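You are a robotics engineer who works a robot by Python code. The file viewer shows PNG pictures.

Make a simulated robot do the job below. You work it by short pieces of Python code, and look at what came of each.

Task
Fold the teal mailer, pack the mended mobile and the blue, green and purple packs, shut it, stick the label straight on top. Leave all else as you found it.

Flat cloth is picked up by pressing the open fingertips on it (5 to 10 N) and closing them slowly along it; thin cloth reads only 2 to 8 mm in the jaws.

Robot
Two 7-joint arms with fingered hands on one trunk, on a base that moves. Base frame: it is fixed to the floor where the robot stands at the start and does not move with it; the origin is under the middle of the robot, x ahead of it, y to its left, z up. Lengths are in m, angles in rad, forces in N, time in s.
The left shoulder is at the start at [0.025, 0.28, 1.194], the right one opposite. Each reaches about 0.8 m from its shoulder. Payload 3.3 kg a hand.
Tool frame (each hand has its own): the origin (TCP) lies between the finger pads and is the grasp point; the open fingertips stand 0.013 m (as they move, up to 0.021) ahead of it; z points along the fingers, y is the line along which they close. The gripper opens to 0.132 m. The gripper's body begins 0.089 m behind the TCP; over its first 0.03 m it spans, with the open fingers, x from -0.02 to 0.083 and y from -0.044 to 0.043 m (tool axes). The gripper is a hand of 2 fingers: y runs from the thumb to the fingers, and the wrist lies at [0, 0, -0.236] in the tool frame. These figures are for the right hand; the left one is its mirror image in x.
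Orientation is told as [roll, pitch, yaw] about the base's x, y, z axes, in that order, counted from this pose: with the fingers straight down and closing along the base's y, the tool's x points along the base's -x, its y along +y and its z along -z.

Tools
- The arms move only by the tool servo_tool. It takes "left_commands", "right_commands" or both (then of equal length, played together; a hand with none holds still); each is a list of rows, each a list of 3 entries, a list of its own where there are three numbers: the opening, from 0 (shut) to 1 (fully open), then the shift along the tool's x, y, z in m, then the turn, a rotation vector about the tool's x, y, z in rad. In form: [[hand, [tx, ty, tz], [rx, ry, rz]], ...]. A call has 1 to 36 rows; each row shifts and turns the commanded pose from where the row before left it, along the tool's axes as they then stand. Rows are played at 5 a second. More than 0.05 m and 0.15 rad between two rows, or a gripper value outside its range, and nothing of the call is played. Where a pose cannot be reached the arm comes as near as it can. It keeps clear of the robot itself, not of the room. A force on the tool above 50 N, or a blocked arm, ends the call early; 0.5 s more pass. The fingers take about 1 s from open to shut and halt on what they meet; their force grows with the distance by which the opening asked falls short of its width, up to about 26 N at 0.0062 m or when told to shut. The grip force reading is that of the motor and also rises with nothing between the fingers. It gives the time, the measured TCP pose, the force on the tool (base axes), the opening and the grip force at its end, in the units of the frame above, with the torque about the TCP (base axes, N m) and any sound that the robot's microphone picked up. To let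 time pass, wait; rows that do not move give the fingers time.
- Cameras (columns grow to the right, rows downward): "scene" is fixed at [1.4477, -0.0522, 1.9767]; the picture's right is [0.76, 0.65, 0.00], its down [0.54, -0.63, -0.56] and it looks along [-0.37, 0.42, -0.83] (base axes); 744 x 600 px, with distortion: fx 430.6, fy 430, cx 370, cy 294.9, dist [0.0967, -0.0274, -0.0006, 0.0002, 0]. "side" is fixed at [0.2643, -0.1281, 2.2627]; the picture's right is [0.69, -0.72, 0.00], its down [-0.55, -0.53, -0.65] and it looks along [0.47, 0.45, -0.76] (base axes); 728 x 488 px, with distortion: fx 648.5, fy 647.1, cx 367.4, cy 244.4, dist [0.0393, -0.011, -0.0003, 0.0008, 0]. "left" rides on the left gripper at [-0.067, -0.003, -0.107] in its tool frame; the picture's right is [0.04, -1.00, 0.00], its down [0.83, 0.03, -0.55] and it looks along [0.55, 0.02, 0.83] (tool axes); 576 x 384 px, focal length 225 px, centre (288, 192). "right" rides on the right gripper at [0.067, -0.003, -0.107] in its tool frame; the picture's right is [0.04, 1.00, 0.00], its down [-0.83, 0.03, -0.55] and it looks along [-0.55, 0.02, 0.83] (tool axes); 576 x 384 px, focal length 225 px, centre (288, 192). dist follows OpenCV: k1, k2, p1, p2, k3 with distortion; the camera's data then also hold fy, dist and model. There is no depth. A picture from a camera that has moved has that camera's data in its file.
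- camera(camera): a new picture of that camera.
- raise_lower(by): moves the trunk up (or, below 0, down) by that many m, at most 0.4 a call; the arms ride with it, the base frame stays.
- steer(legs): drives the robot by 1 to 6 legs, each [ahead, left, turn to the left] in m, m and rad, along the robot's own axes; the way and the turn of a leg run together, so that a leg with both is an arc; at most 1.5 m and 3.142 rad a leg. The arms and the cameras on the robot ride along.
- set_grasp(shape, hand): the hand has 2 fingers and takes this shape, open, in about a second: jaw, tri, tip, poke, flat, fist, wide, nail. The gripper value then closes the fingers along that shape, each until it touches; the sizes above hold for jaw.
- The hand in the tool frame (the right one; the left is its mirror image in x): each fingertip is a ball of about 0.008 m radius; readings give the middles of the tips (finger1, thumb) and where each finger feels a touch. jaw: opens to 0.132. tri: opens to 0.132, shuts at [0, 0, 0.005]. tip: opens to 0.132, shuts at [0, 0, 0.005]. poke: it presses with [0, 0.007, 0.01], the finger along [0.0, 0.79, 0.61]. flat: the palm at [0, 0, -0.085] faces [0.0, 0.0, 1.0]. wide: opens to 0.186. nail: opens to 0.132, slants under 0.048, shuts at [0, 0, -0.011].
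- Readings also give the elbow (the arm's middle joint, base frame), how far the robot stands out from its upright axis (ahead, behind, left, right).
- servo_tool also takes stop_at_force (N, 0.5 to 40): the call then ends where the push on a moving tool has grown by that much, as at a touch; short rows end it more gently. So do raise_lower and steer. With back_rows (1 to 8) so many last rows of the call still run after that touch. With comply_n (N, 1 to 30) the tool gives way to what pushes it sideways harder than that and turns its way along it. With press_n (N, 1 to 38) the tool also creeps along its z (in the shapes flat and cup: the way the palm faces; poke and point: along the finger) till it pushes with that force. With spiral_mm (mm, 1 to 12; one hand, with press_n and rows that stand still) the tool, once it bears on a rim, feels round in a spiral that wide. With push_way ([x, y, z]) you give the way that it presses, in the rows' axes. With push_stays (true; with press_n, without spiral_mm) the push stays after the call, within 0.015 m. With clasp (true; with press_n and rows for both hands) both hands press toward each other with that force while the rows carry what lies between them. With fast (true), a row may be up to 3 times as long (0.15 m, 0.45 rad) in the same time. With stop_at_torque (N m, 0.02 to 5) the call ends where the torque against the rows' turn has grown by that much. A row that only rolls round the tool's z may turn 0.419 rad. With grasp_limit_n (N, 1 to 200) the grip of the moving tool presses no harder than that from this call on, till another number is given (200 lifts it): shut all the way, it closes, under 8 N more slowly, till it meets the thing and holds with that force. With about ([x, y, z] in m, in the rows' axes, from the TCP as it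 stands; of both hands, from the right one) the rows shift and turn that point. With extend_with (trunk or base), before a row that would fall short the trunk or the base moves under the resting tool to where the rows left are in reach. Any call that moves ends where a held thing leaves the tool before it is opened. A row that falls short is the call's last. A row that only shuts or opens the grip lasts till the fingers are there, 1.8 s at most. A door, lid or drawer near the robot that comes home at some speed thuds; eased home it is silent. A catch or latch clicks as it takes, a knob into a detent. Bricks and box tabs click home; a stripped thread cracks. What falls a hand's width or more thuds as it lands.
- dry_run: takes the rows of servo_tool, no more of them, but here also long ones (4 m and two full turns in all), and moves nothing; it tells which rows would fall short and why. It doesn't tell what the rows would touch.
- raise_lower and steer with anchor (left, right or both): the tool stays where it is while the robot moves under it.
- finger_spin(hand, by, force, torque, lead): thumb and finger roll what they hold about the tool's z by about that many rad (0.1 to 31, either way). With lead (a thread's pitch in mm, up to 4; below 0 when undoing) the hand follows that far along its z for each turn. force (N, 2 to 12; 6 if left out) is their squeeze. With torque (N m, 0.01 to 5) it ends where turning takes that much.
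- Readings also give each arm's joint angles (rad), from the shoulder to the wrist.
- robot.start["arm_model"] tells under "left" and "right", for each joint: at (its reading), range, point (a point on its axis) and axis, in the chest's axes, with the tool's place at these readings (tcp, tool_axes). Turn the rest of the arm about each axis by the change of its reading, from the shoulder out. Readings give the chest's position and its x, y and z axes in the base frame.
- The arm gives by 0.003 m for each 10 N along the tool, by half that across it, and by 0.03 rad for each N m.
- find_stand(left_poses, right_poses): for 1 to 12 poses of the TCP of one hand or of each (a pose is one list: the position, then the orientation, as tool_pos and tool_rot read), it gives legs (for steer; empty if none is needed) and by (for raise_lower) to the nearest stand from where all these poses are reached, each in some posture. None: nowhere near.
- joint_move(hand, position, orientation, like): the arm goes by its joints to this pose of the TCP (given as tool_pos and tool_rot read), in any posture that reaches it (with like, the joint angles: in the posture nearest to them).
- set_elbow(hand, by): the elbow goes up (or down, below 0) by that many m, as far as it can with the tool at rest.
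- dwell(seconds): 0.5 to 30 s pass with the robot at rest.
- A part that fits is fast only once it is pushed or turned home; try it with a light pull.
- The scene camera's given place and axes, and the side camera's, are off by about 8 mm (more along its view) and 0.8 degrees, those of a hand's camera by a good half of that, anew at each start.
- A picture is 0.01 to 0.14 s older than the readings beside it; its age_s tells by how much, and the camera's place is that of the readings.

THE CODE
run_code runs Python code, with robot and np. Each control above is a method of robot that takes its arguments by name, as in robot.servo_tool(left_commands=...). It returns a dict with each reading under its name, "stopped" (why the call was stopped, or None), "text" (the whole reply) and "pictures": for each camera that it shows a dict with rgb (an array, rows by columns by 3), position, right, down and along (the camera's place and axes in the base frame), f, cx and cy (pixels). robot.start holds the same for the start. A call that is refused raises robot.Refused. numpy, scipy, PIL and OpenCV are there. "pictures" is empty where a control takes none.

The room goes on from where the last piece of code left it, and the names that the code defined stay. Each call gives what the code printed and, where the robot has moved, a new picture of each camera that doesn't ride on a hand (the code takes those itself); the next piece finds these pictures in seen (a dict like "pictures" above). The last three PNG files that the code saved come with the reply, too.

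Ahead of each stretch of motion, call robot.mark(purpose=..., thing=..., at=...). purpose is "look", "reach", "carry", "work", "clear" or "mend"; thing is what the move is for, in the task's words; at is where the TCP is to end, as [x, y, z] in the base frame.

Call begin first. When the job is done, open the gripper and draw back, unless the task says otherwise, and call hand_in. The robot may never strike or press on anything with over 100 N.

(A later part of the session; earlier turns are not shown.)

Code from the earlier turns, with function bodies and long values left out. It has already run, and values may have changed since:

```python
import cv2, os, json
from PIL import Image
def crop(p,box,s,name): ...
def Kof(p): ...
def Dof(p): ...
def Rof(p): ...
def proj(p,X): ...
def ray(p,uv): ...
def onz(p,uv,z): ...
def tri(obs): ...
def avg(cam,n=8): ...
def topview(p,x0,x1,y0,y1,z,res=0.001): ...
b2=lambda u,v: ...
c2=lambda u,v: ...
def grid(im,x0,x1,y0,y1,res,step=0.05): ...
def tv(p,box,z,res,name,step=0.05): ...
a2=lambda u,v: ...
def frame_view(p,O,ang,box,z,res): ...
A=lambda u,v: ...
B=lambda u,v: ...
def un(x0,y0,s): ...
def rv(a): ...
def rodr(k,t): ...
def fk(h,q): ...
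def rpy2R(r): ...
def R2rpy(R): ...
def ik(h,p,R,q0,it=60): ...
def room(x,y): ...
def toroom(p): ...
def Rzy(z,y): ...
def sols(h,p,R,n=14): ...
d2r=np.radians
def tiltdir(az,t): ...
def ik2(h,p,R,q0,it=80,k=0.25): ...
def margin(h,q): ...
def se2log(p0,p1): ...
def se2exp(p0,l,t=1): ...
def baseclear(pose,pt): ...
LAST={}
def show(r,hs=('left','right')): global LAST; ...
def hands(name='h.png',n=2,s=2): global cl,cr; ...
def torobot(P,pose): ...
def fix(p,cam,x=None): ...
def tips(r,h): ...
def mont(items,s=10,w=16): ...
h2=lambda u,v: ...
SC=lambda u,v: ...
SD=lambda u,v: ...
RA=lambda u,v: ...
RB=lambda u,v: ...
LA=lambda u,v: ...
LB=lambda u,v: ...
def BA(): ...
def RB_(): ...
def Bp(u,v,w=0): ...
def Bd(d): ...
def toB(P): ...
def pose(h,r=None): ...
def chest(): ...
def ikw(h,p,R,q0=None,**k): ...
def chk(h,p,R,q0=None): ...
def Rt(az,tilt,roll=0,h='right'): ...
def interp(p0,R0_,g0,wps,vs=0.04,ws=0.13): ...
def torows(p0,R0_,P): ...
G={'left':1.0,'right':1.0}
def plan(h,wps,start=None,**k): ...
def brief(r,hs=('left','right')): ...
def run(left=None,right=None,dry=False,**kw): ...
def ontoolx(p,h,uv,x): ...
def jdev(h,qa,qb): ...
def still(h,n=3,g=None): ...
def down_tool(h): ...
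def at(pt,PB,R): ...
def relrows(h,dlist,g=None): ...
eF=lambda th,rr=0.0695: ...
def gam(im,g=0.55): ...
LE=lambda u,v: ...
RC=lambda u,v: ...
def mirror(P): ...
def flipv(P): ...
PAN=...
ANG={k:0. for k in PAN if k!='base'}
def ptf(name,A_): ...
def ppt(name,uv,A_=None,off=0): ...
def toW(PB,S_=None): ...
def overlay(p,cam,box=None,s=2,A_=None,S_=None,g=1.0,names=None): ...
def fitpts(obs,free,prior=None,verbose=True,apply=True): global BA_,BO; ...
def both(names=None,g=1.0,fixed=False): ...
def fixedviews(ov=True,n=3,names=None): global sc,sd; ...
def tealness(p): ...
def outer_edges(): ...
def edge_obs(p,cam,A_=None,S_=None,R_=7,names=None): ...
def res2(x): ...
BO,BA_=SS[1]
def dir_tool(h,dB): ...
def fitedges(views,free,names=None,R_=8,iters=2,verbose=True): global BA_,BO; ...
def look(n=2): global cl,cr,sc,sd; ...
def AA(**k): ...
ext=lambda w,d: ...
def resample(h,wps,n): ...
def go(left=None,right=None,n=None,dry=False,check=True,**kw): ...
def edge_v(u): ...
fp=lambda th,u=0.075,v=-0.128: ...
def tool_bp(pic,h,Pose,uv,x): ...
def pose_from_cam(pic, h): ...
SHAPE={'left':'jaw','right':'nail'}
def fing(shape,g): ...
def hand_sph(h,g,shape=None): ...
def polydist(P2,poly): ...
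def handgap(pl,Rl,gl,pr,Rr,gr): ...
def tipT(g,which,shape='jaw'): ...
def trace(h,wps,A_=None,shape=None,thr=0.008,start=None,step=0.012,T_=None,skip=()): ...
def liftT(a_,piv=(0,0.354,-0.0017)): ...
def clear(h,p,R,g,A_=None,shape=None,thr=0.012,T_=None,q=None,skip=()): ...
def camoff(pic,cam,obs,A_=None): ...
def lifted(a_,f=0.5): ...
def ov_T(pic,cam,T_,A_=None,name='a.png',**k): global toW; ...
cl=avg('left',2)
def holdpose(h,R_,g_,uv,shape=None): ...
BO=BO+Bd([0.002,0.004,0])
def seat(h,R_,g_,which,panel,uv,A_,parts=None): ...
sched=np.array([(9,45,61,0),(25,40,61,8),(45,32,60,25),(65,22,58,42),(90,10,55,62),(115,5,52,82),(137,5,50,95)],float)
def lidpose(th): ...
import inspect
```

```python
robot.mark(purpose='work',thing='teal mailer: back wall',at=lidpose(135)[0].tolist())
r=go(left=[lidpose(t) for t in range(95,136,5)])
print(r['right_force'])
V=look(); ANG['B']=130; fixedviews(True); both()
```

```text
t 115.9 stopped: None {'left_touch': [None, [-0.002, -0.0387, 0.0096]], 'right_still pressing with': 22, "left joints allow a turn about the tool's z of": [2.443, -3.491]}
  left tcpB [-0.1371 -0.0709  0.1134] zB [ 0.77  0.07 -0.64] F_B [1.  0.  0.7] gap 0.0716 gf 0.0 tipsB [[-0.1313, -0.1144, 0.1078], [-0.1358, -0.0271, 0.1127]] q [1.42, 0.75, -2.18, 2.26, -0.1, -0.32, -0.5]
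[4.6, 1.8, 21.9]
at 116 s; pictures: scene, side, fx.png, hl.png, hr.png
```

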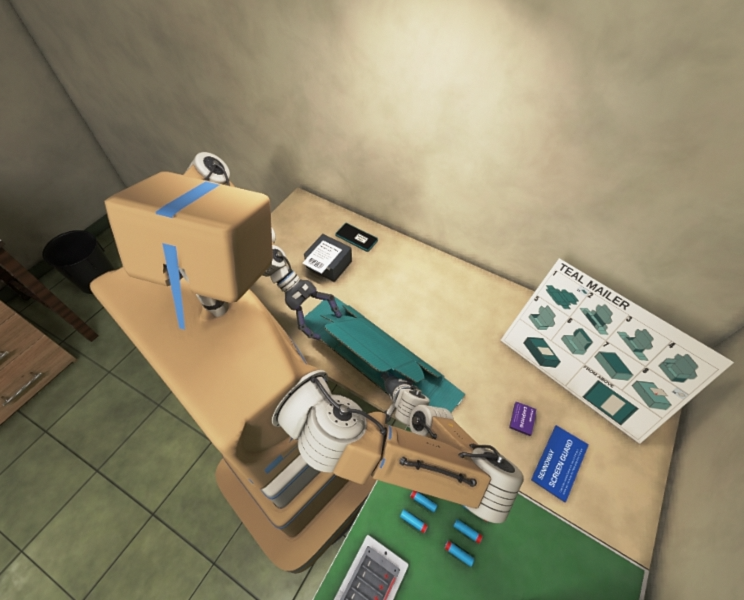

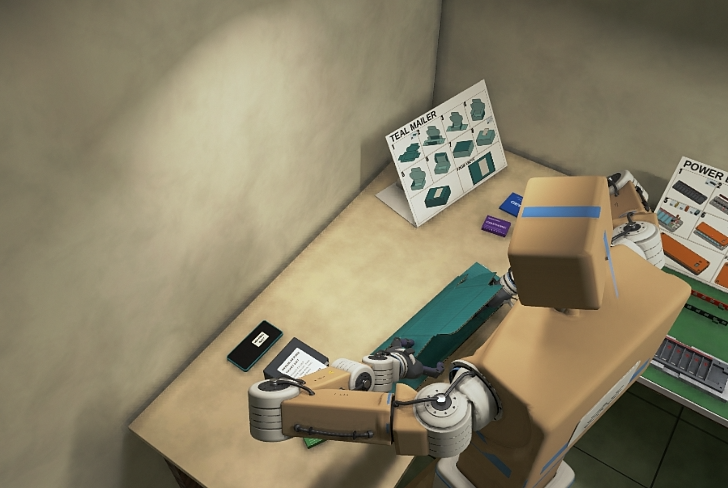

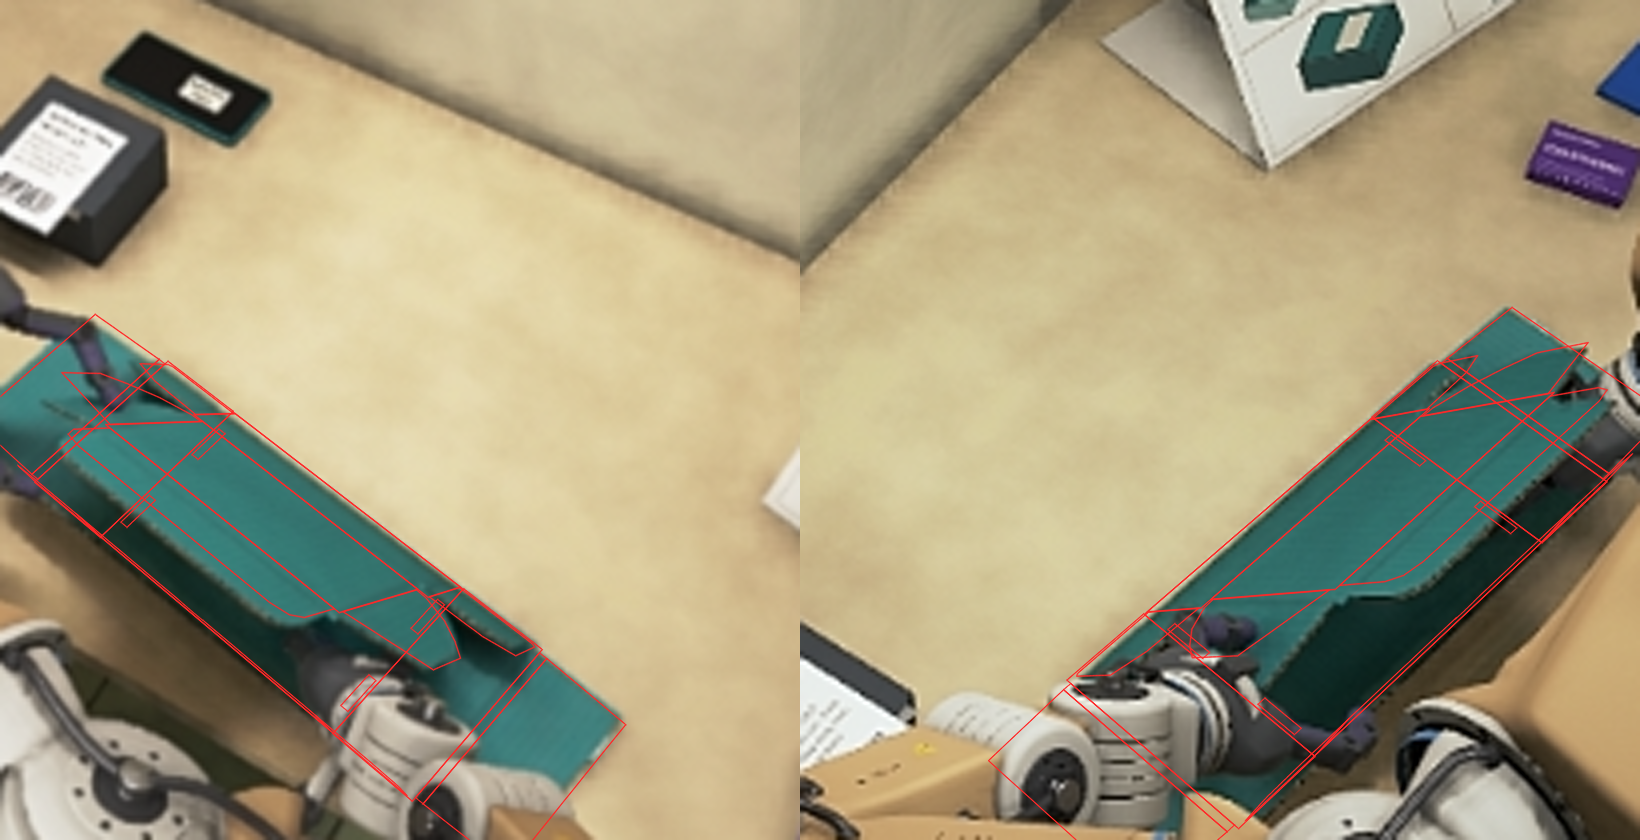

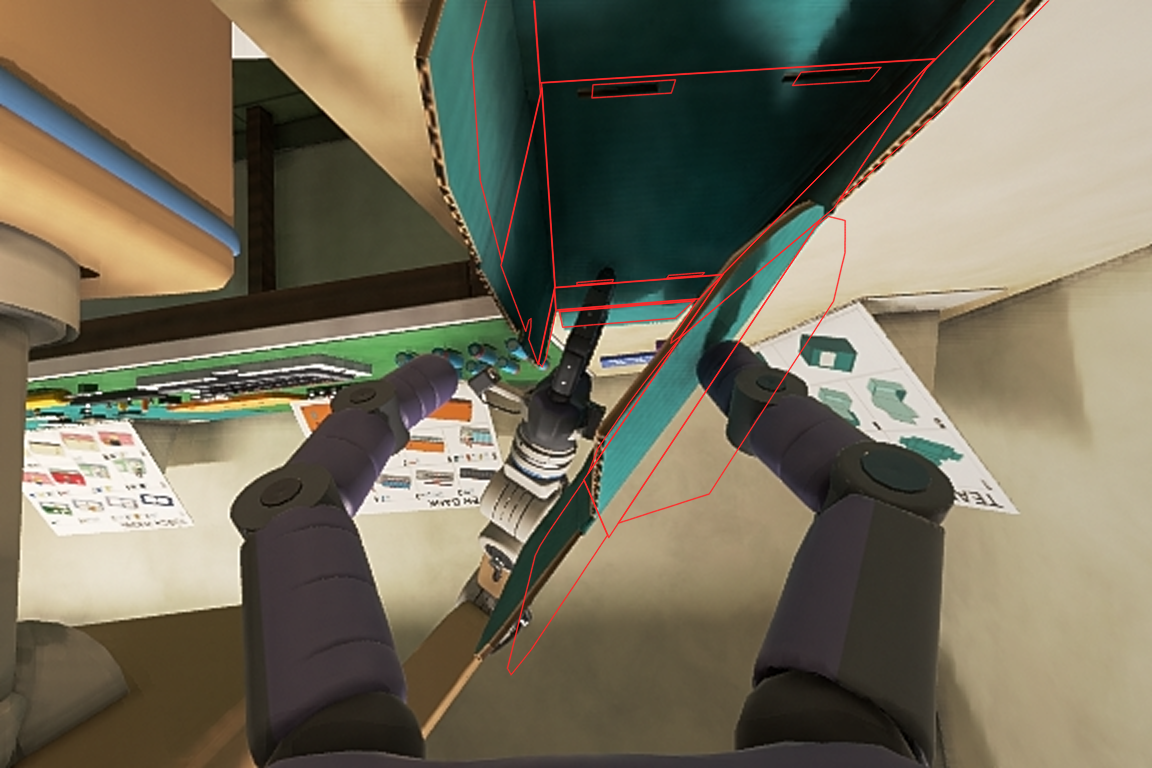

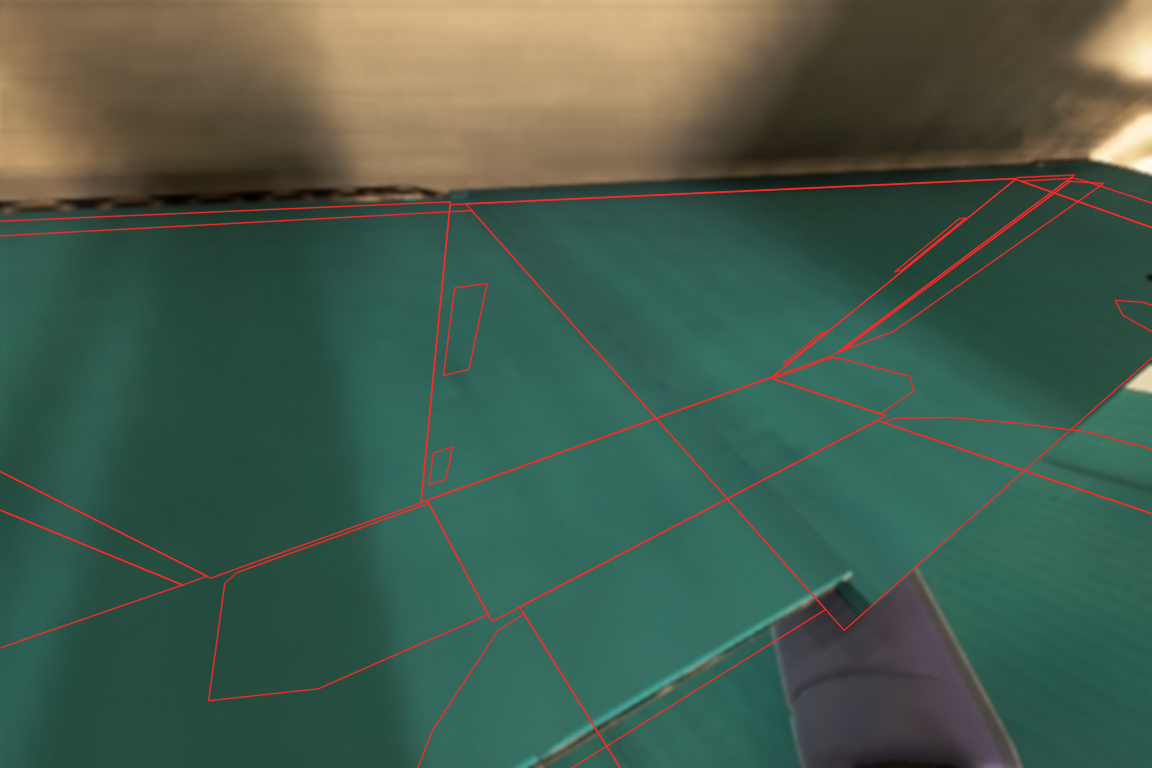

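```python
ANG['wL']=22; ANG['B']=132
fitedges(V,['x','y','yaw','B','lid'],names=['B','lid','tuck','oR','iR','oL','iL','wR','eBR'],iters=3)
pr,Rr=pose('right'); 
for b in (130,134,138,142,146): print(b,clear('right',pr,Rr,0,AA(B=b),thr=0.03,q=np.array(LAST['right_joint angles']),skip=('base','F','eFR','oR','sR','iR')))
fixedviews(True)
Image.fromarray(crop(cl,(200,100,400,360),4) if False else cv2.resize(cl['rgb'][100:360,180:400],None,fx=4,fy=4,interpolation=cv2.INTER_CUBIC)).save('c.png')
```

```text
n [26, 20, 43, 11] rms 1.31 [1.0868 0.4017 0.821 ] 0.25 {'B': np.float64(134.2), 'lid': np.float64(-3.4)}
130 {'wrist-wR': 18, 'ftip-table': 6, 'f0-table': 12, 'f1-table': 23, 'ttip-table': -2, 't0-table': 0, 't1-table': 4, 't2-table': 15}
134 {'palm-lid': 24, 'palm-wR': 19, 'wrist-wR': 6, 'ftip-table': 6, 'f0-table': 12, 'f1-table': 23, 'ttip-table': -2, 't0-table': 0, 't1-table': 4, 't2-table': 15}
138 {'f2-lid': 26, 'palm-lid': 12, 'wrist-lid': 27, 'palm-tuck': 20, 'f2-wR': 27, 'palm-wR': 6, 'wrist-wR': -4, 'ftip-table': 6, 'f0-table': 12, 'f1-table': 23, 'ttip-table': -2, 't0-table': 0, 't1-table': 4, 't2-table': 15}
142 {'f2-lid': 14, 'palm-lid': 1, 'wrist-lid': 24, 'palm-tuck': 11, 'wrist-tuck': 28, 'f2-wR': 15, 't2-wR': 26, 'palm-wR': -8, 'wrist-wR': -11, 'ftip-table': 6, 'f0-table': 12, 'f1-table': 23, 'ttip-table': -2, 't0-table': 0, 't1-table': 4, 't2-table': 15}
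146 {'f1-lid': 21, 'f2-lid': 2, 'palm-lid': -8, 'wrist-lid': 23, 'palm-tuck': 7, 'wrist-tuck': 27, 'f2-wR': 4, 't2-wR': 17, 'palm-wR': -22, 'cam-wR': 26, 'wrist-wR': -11, 'ftip-table': 6, 'f0-table': 12, 'f1-table': 23, 'ttip-table': -2, 't0-table': 0, 't1-table': 4, 't2-table': 15}
at 116 s; pictures: fx.png, c.png
```

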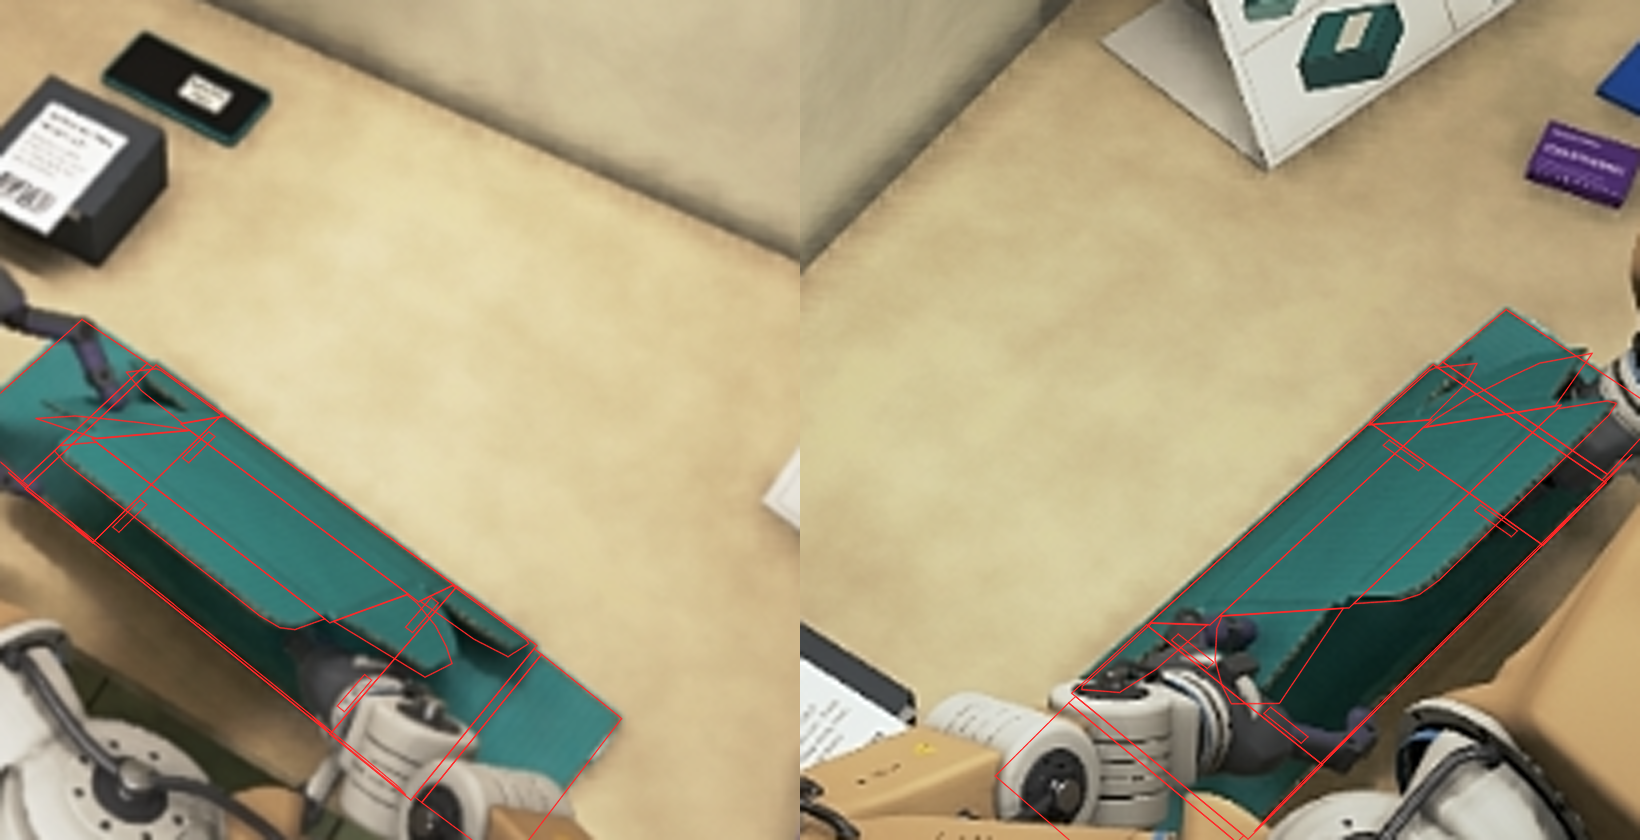

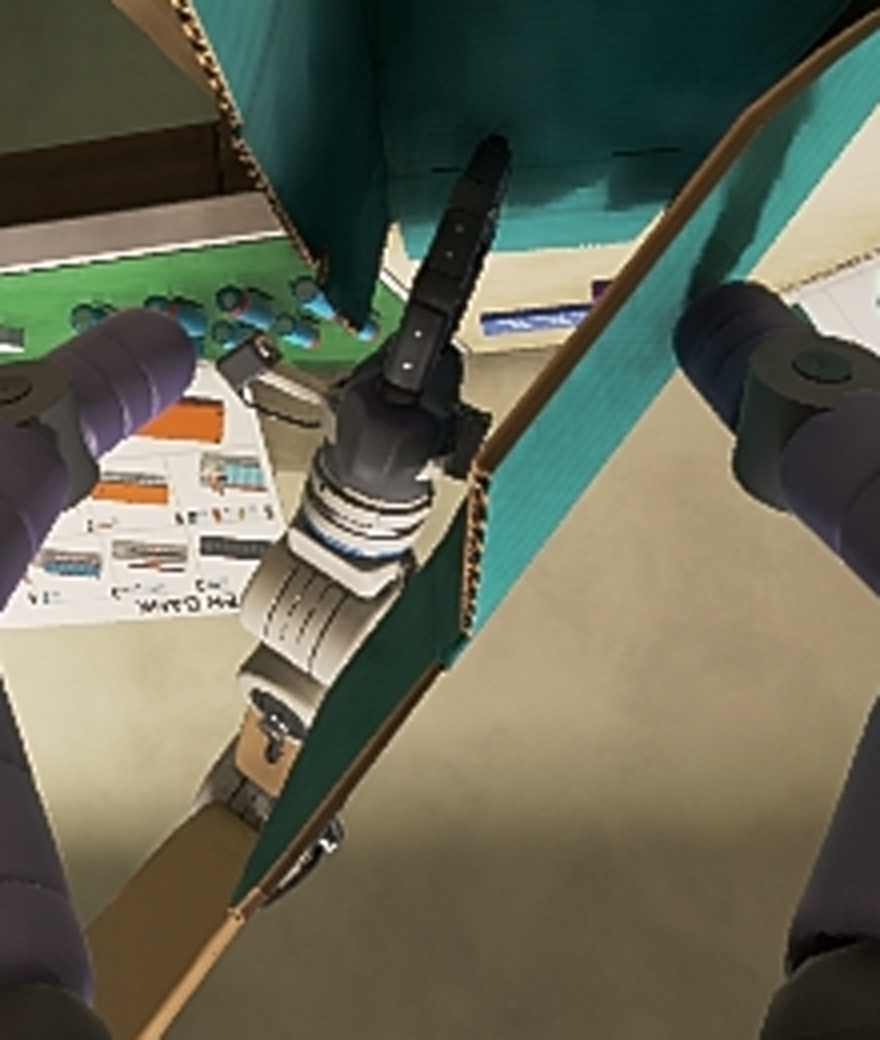

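```python
BO=np.array([1.0898,0.4061,0.821]); BA_=d2r(-0.8); ANG.update(B=132,lid=0,wL=22)
def pdist(h,p,R,g,panel,A_,shape=None):
    nm,C,rad=hand_sph(h,g,shape); Rp,tp=ptf(panel,A_); L=(toB(p+C@R.T)-tp)@Rp
    d=np.hypot(polydist(L[:,:2],PAN[panel][2]),L[:,2]+0.00085)-0.00085-rad; i=d.argmin(); return d[i],nm[i]
def earpose(h,ear,th,R_,g_,A0,l=0.05,hh=0.042,gap=0.0):
    A_=dict(A0); A_[ear]=th; su=-1 if ear[-1]=='L' else 1; sv=-1 if ear[1]=='F' else 1
    p=seat(h,R_,g_,'t',ear,(su*(0.112+l),sv*(0.074+hh)),A_)
    n=RB_()@ptf(ear,A_)[0][:,2]
    return p-n*gap,R_,g_
A0=AA(B=68,wL=11,F=73)
q=np.array(LAST['left_joint angles'])
for ear,sch in (('eBL',[(0,20,56,38),(45,20,54,38),(90,22,50,35),(145,25,45,30)]),('eFL',[(0,20,52,25),(45,18,52,25),(90,12,50,25),(145,5,45,25)])):
    sch=np.array(sch,float)
    for th in (0,20,45,70,90,115,145):
        R_=Rt(*[np.interp(th,sch[:,0],sch[:,i]) for i in(1,2,3)])
        p,_,_=earpose('left',ear,th,R_,0.55,A0); q,e=ikw('left',p,R_,q); A_=dict(A0); A_[ear]=th
        if ear=='eFL': A_['eBL']=72
        print(ear,th,toB(p+R_@tipT(0.55,'t')).round(3),'m %.2f e %.1f'%(margin('left',q),e*1000),clear('left',p,R_,0.55,A_,thr=0.01,q=q),handgap(p,R_,0.55,*pose('right'),0))
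```

```text
eBL 0 [-0.162  0.11   0.031] m 0.84 e 0.0 {'t0-eBL': 5, 't1-eBL': 0} ('ftip', 'f1', 198)
eBL 20 [-0.164  0.086  0.041] m 0.71 e 0.0 {'ttip-eBL': 3, 't0-eBL': 1, 't1-eBL': 0} ('ftip', 'f2', 189)
eBL 45 [-0.155  0.064  0.049] m 0.61 e 0.0 {'ttip-eBL': 0, 't0-eBL': 2, 't1-eBL': 5} ('ftip', 'f2', 172)
eBL 70 [-0.139  0.049  0.055] m 0.55 e 0.0 {'ttip-eBL': 0, 't0-eBL': 4} ('ftip', 'f2', 153)
eBL 90 [-0.123  0.043  0.058] m 0.55 e 0.0 {'ttip-eBL': 0, 't0-eBL': 5} ('ftip', 'f2', 137)
eBL 115 [-0.1    0.044  0.058] m 0.59 e 0.0 {'ttip-eBL': 0, 't0-eBL': 6} ('ftip', 'f2', 120)
eBL 145 [-0.077  0.055  0.053] m 0.72 e 0.0 {'ttip-eBL': 0, 't0-eBL': 5} ('ftip', 'f2', 113)
eFL 0 [-0.162 -0.096  0.037] m 0.20 e 0.0 {'ttip-eFL': 0, 't0-eFL': 0, 't1-eFL': 0} ('ftip', 'f2', 163)
eFL 20 [-0.163 -0.079  0.042] m 0.22 e 0.0 {'ttip-eFL': 0, 't0-eFL': 2, 't1-eFL': 6} ('ftip', 'f2', 161)
eFL 45 [-0.155 -0.06   0.048] m 0.26 e 0.0 {'ttip-eFL': 0, 't0-eFL': 4} ('ftip', 'f2', 153)
eFL 70 [-0.139 -0.045  0.053] m 0.33 e 0.0 {'ttip-eFL': 0, 't0-eFL': 5} ('ftip', 'f2', 138)
eFL 90 [-0.122 -0.038  0.055] m 0.38 e 0.0 {'ttip-eFL': 0, 't0-eFL': 5} ('ftip', 'f2', 124)
eFL 115 [-0.1   -0.039  0.055] m 0.44 e 0.0 {'ttip-eFL': 0, 't0-eFL': 5} ('ftip', 'f2', 102)
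eFL 145 [-0.077 -0.051  0.051] m 0.49 e 0.0 {'ttip-eFL': 0, 't0-eFL': 4} ('ftip', 'f2', 80)
at 116 s; pictures: none, as the robot has not moved
```

```python
Re=Rt(20,56,38); tT=tipT(0.55,'t')
wp=[lidpose(t) for t in range(130,64,-5)]
print(toB(wp[-1][0]+wp[-1][1]@tT))
wp2=[(at(tT,(-0.185,0.155,0.125),Re),Re,0.55),(at(tT,(-0.195,0.14,0.085),Re),Re,0.55),(at(tT,(-0.185,0.128,0.055),Re),Re,0.55)]
trace('left',wp2,AA(B=66,wL=11),start=wp[-1])
robot.mark(purpose='reach',thing='teal mailer: back left ear',at=wp2[-1][0].tolist())
r=go(left=wp+wp2)
print(r['right_force'])
V=look(); ANG.update(B=66,wL=11); fixedviews(True); both()
```

```text
[-0.1377  0.1379  0.1357]
left n 12 margin 0.65 err 0.0 {'ttip-wL': (5, 0), 't0-wL': (1, 0), 't1-wL': (-2, 0)}
t 119.2 stopped: None {'right_still pressing with': 22, "left joints allow a turn about the tool's z of": [3.665, -2.793]}
  left tcpB [-0.1602  0.1107  0.0866] zB [ 0.78  0.28 -0.56] F_B [ 0.3 -0.2  0.3] gap 0.0717 gf 0.1 tipsB [[-0.1288, 0.0931, 0.1124], [-0.1851, 0.1313, 0.0549]] q [1.29, 0.71, -1.99, 1.7, -0.04, 0.01, 0.55]
[5.3, 1.4, 22.0]
at 119 s; pictures: scene, side, fx.png, hl.png, hr.png
```

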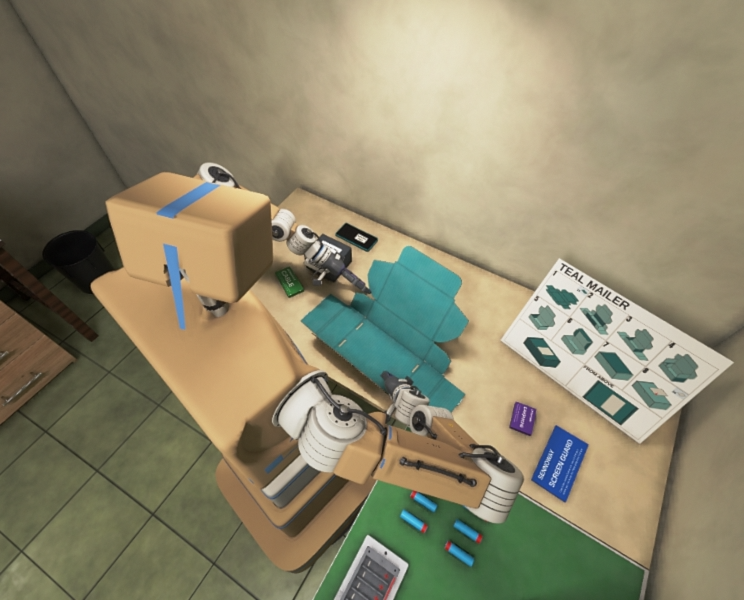

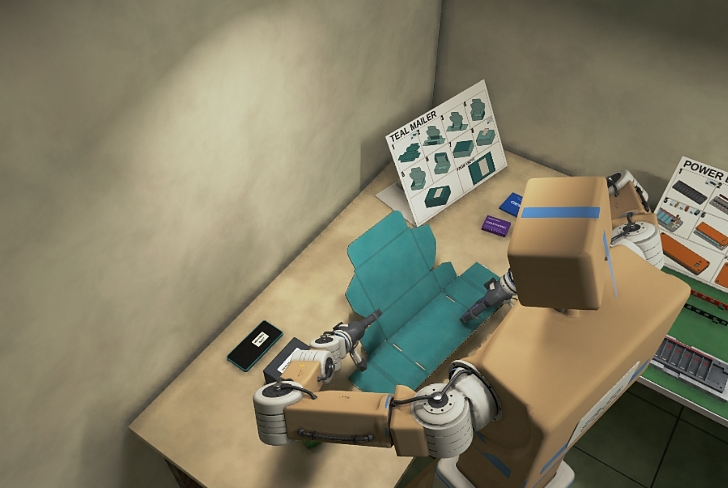

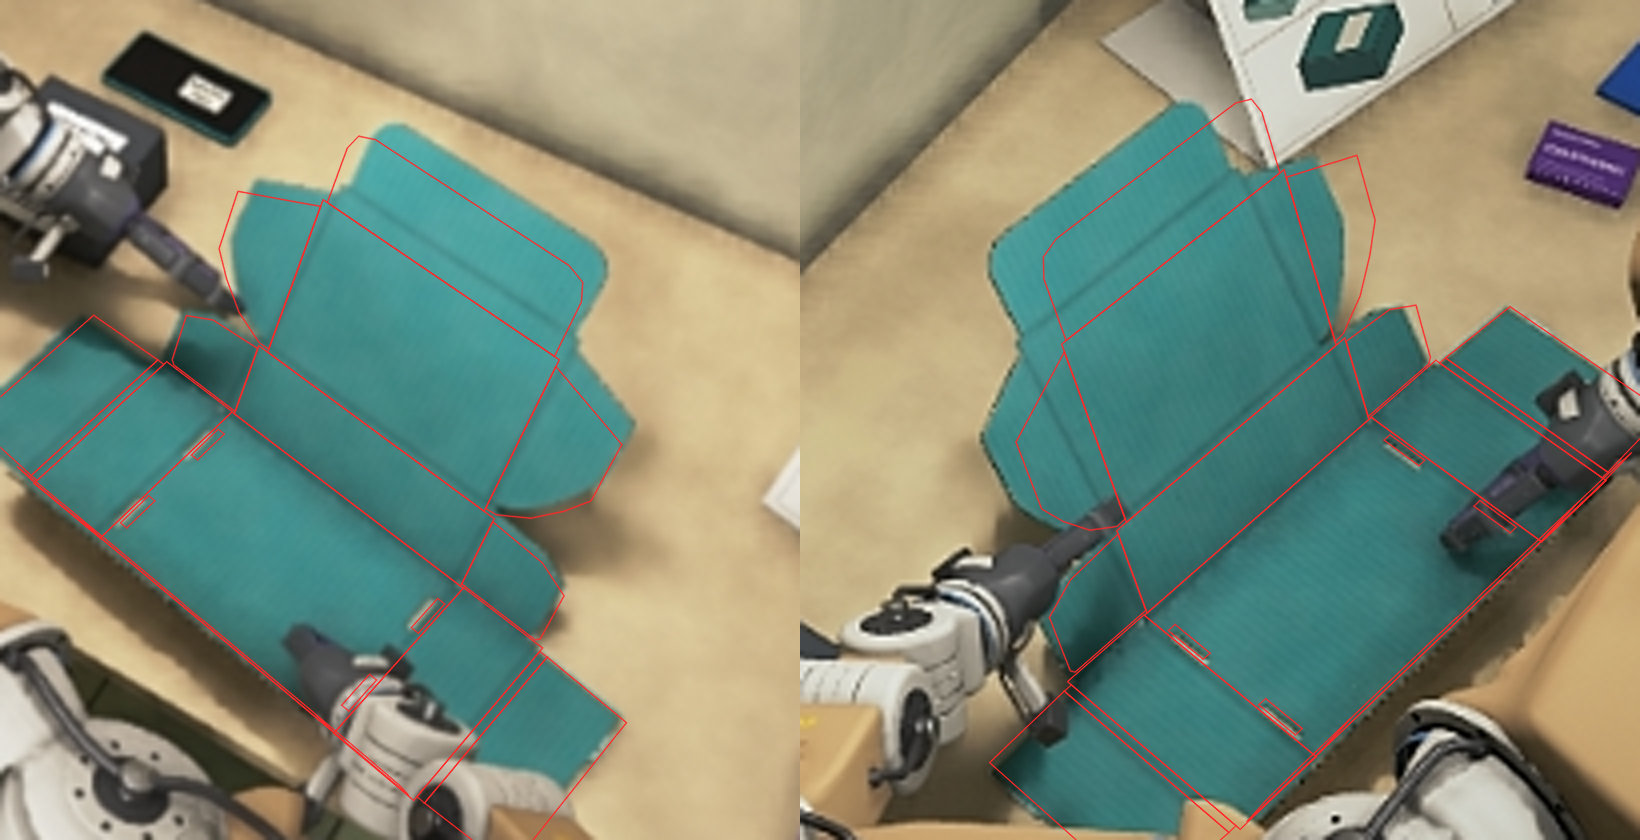

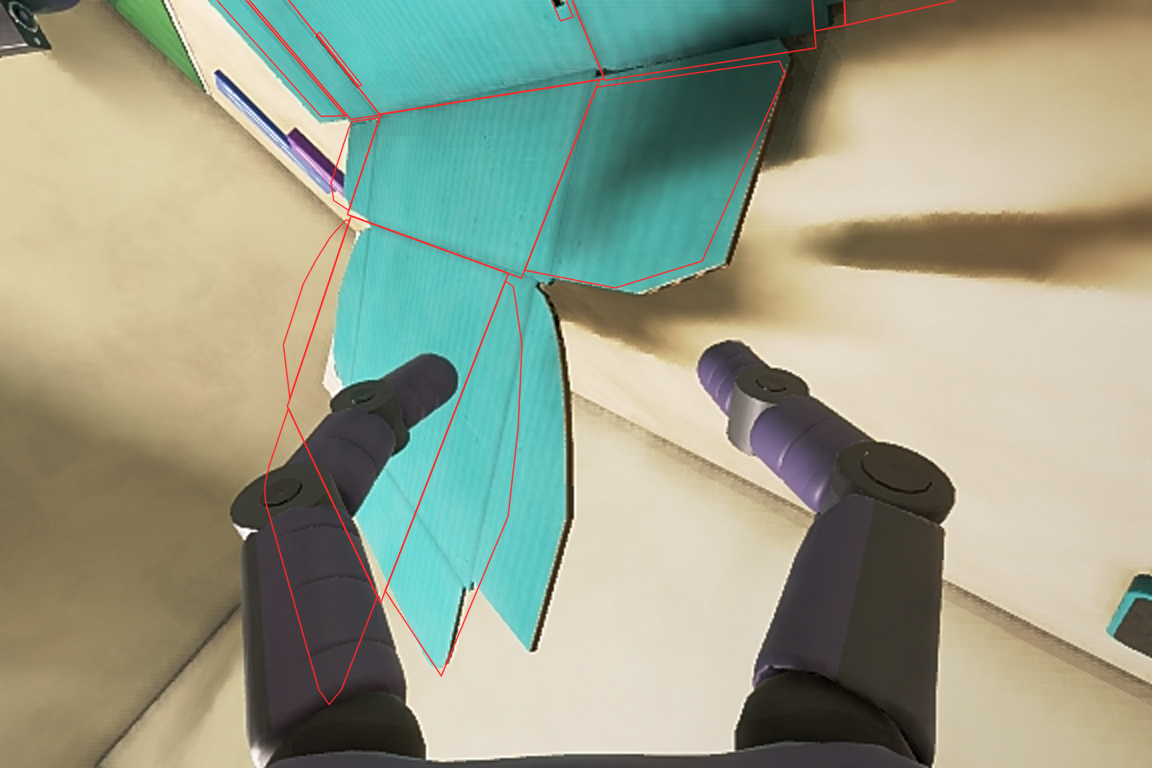

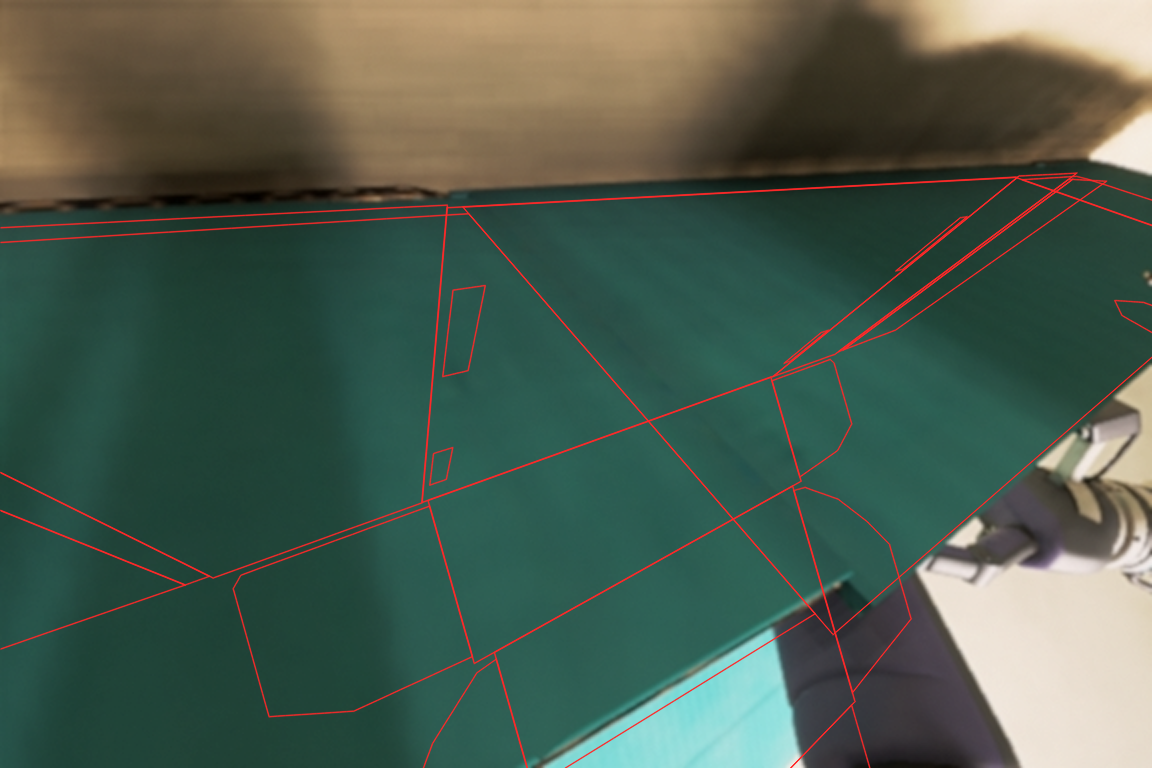

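```python
ANG.update(B=60,lid=-3,wL=3)
fitedges(V[:3],['x','y','yaw','B','lid','wL','tuck'],names=['B','lid','tuck','oR','iR','oL','iL','wR','wL','eBR','eBL'],iters=3)
fixedviews(True); both()
```

```text
n [148, 131, 100] rms 1.01 [1.0868 0.4044 0.821 ] 0.08 {'B': np.float64(56.8), 'lid': np.float64(-2.6), 'wL': np.float64(11.2), 'tuck': np.float64(1.0)}
at 119 s; pictures: fx.png, hl.png, hr.png
```

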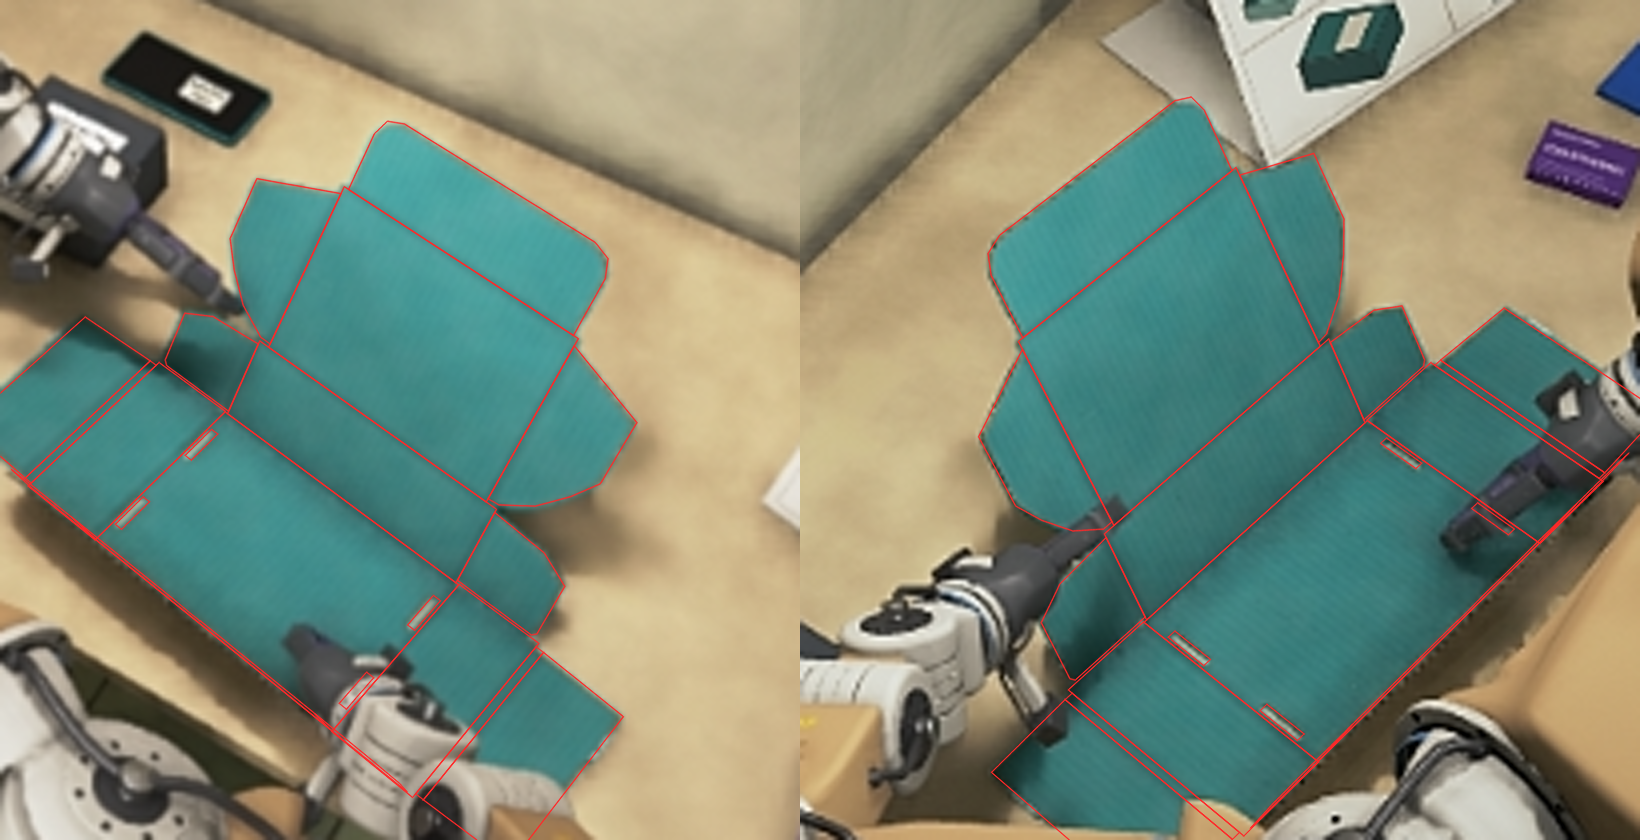

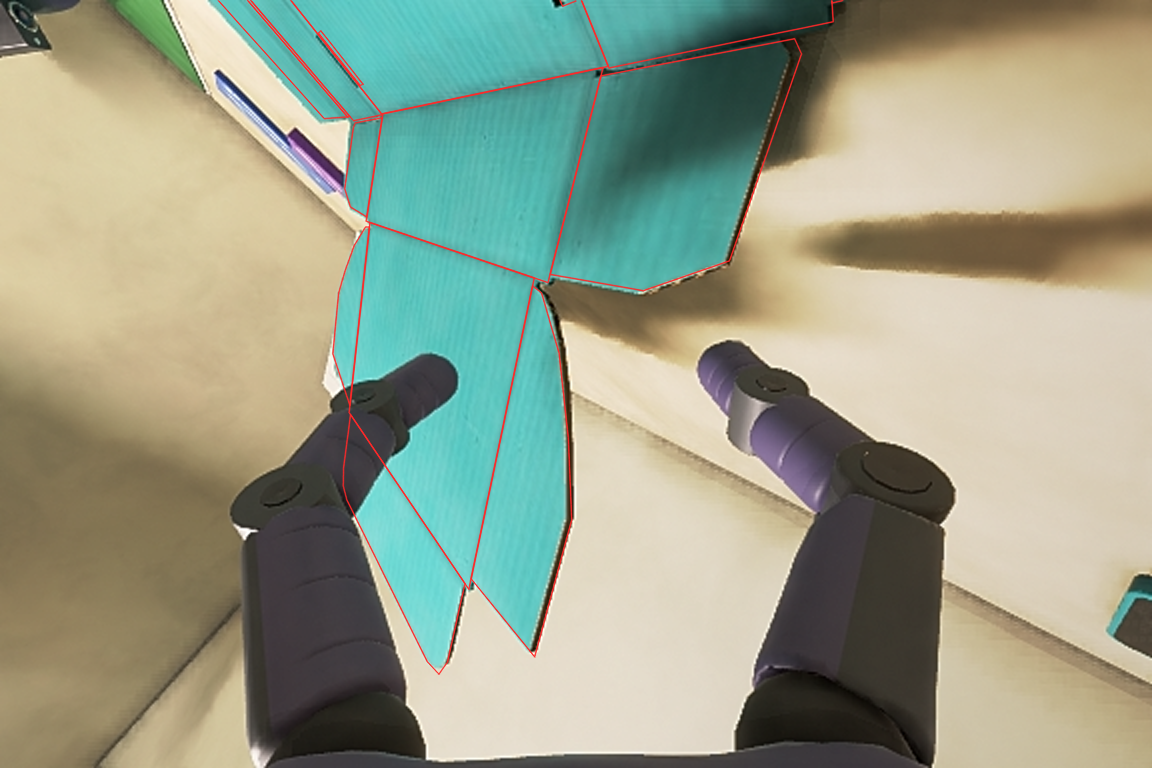

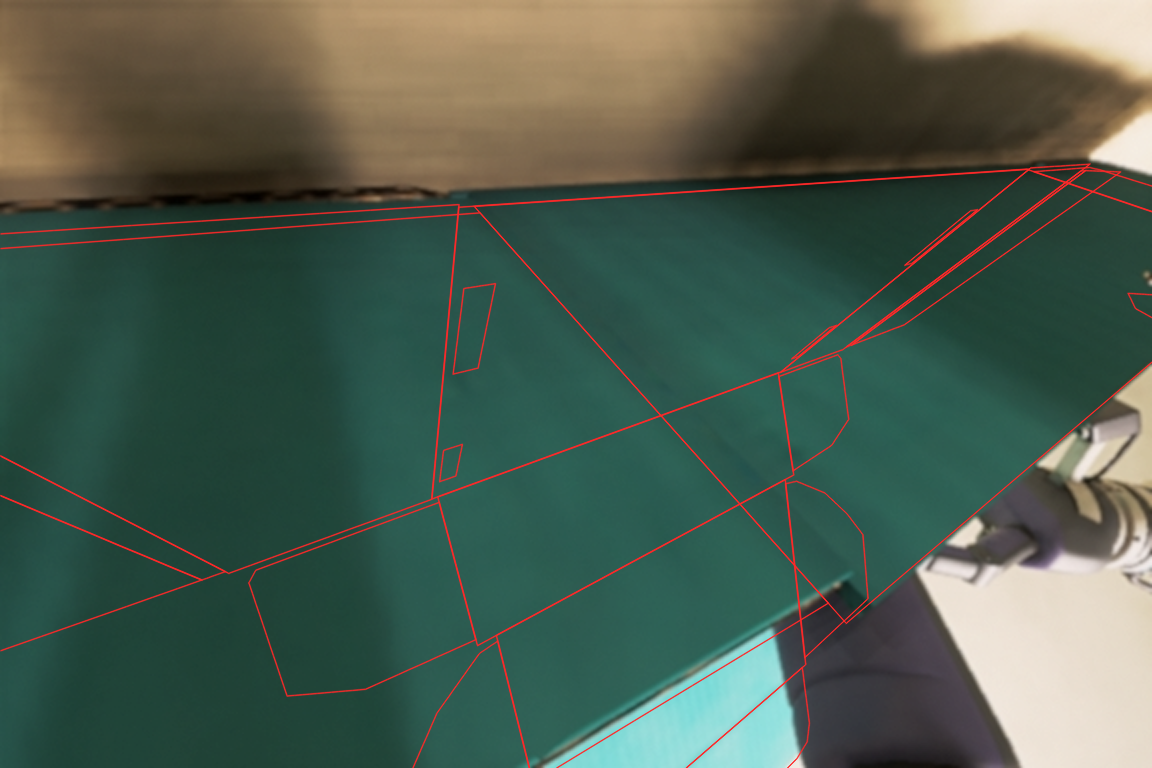

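```python
SCH={'B':np.array([(0,20,56,38),(45,20,54,38),(90,20,50,33),(145,20,45,28)],float),'F':np.array([(0,18,50,20),(45,16,50,20),(90,12,48,20),(145,8,45,20)],float)}
def earpath(h,ear,ths,A0,g_=0.55,gap=0,show=False,dW=3):
    sch=SCH[ear[1]]; out=[]; q=np.array(LAST[h+'_joint angles']); A1=dict(A0); A1[ear[1]]+=dW
    for th in ths:
        az,tl,ro=[np.interp(th,sch[:,0],sch[:,i]) for i in(1,2,3)]
        R_=Rt(az,tl,ro) if h=='left' else Rt(180-az,tl,-ro)
        w=earpose(h,ear,th,R_,g_,A1,l=np.interp(th,[0,90,140],[0.047,0.047,0.054]),hh=np.interp(th,[0,90],[0.036,0.030]),gap=gap); out.append(w)
        if show:
            q,e=ikw(h,w[0],R_,q); A_=dict(A1); A_[ear]=th; o='right' if h=='left' else 'left'
            hg=handgap(w[0],R_,g_,*pose(o),G[o]) if h=='left' else handgap(*pose(o),G[o],w[0],R_,g_)
            print(ear,th,toB(w[0]+R_@tipT(g_,'t')).round(3),'m %.2f e %.1f'%(margin(h,q),e*1000),clear(h,w[0],R_,g_,A_,thr=0.01,q=q),hg)
    return out
wB=earpath('left','eBL',(0,20,45,70,90,115,140),ANG,show=True)
wF=earpath('left','eFL',(0,20,45,70,90,115,140),AA(eBL=70),show=True)
```

```text
eBL 0 [-0.159  0.113  0.019] m 0.84 e 0.0 {'t0-eBL': 7, 't1-eBL': 0} ('ftip', 'f1', 196)
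eBL 20 [-0.161  0.089  0.031] m 0.72 e 0.0 {'ttip-eBL': 4, 't0-eBL': 2, 't1-eBL': 0} ('ftip', 'f1', 188)
eBL 45 [-0.153  0.068  0.041] m 0.62 e 0.0 {'ttip-eBL': 0, 't0-eBL': 2, 't1-eBL': 4} ('ftip', 'f2', 171)
eBL 70 [-0.138  0.055  0.047] m 0.58 e 0.0 {'ttip-eBL': 0, 't0-eBL': 4} ('ftip', 'f2', 154)
eBL 90 [-0.123  0.048  0.05 ] m 0.58 e 0.0 {'ttip-eBL': 0, 't0-eBL': 5} ('ftip', 'f2', 139)
eBL 115 [-0.1    0.046  0.051] m 0.61 e 0.0 {'ttip-eBL': 0, 't0-eBL': 6} ('ftip', 'f2', 121)
eBL 140 [-0.077  0.052  0.047] m 0.71 e 0.0 {'ttip-eBL': 0, 't0-eBL': 6} ('ftip', 'f2', 108)
eFL 0 [-0.159 -0.093  0.033] m 0.21 e 0.0 {'ttip-eFL': 0, 't0-eFL': 0, 't1-eFL': 1} ('ftip', 'f2', 158)
eFL 20 [-0.16  -0.076  0.035] m 0.24 e 0.0 {'ttip-eFL': 0, 't0-eFL': 2, 't1-eFL': 6} ('ftip', 'f2', 156)
eFL 45 [-0.153 -0.057  0.038] m 0.29 e 0.0 {'ttip-eFL': 0, 't0-eFL': 4} ('ftip', 'f2', 148)
eFL 70 [-0.138 -0.042  0.04 ] m 0.36 e 0.0 {'ttip-eFL': 0, 't0-eFL': 5} ('ftip', 'f2', 133)
eFL 90 [-0.122 -0.035  0.04 ] m 0.41 e 0.0 {'ttip-eFL': 0, 't0-eFL': 5} ('ftip', 'f2', 118)
eFL 115 [-0.1   -0.032  0.041] m 0.47 e 0.0 {'ttip-eFL': 0, 't0-eFL': 5} ('ftip', 'f2', 96)
eFL 140 [-0.077 -0.039  0.039] m 0.52 e 0.0 {'ttip-eFL': 0, 't0-eFL': 4} ('ftip', 'f2', 73)
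at 119 s; pictures: none, as the robot has not moved
```

```python
w0=earpath('left','eBL',(0,),ANG,gap=0.005)
p_,R_,g_=w0[0]; w0=[(p_+Bd((-0.003,0.003,0.005)),R_,g_)]
trace('left',w0)
robot.mark(purpose='work',thing='teal mailer: back left ear',at=wB[-1][0].tolist())
r=go(left=w0+wB[1:],n=11)
print(r['right_force'])
V=look(); ANG['eBL']=135; fixedviews(True); both()
```

```text
left n 4 margin 0.61 err 0.0 {'t1-eBL': (3, 3)}
t 121.9 stopped: None {'left_touch': [None, [0.0047, -0.0486, 0.0138]], 'right_still pressing with': 22, "left joints allow a turn about the tool's z of": [4.363, -2.967]}
  left tcpB [-0.0471  0.0389  0.0802] zB [ 0.67  0.24 -0.7 ] F_B [-0.  -0.2  1.1] gap 0.0716 gf 0.1 tipsB [[-0.0111, 0.0295, 0.1042], [-0.0759, 0.0508, 0.0491]] q [1.3, 0.36, -1.91, 1.84, -0.34, -0.47, 1.01]
[4.1, 2.0, 21.3]
at 122 s; pictures: scene, side, fx.png, hl.png, hr.png
```

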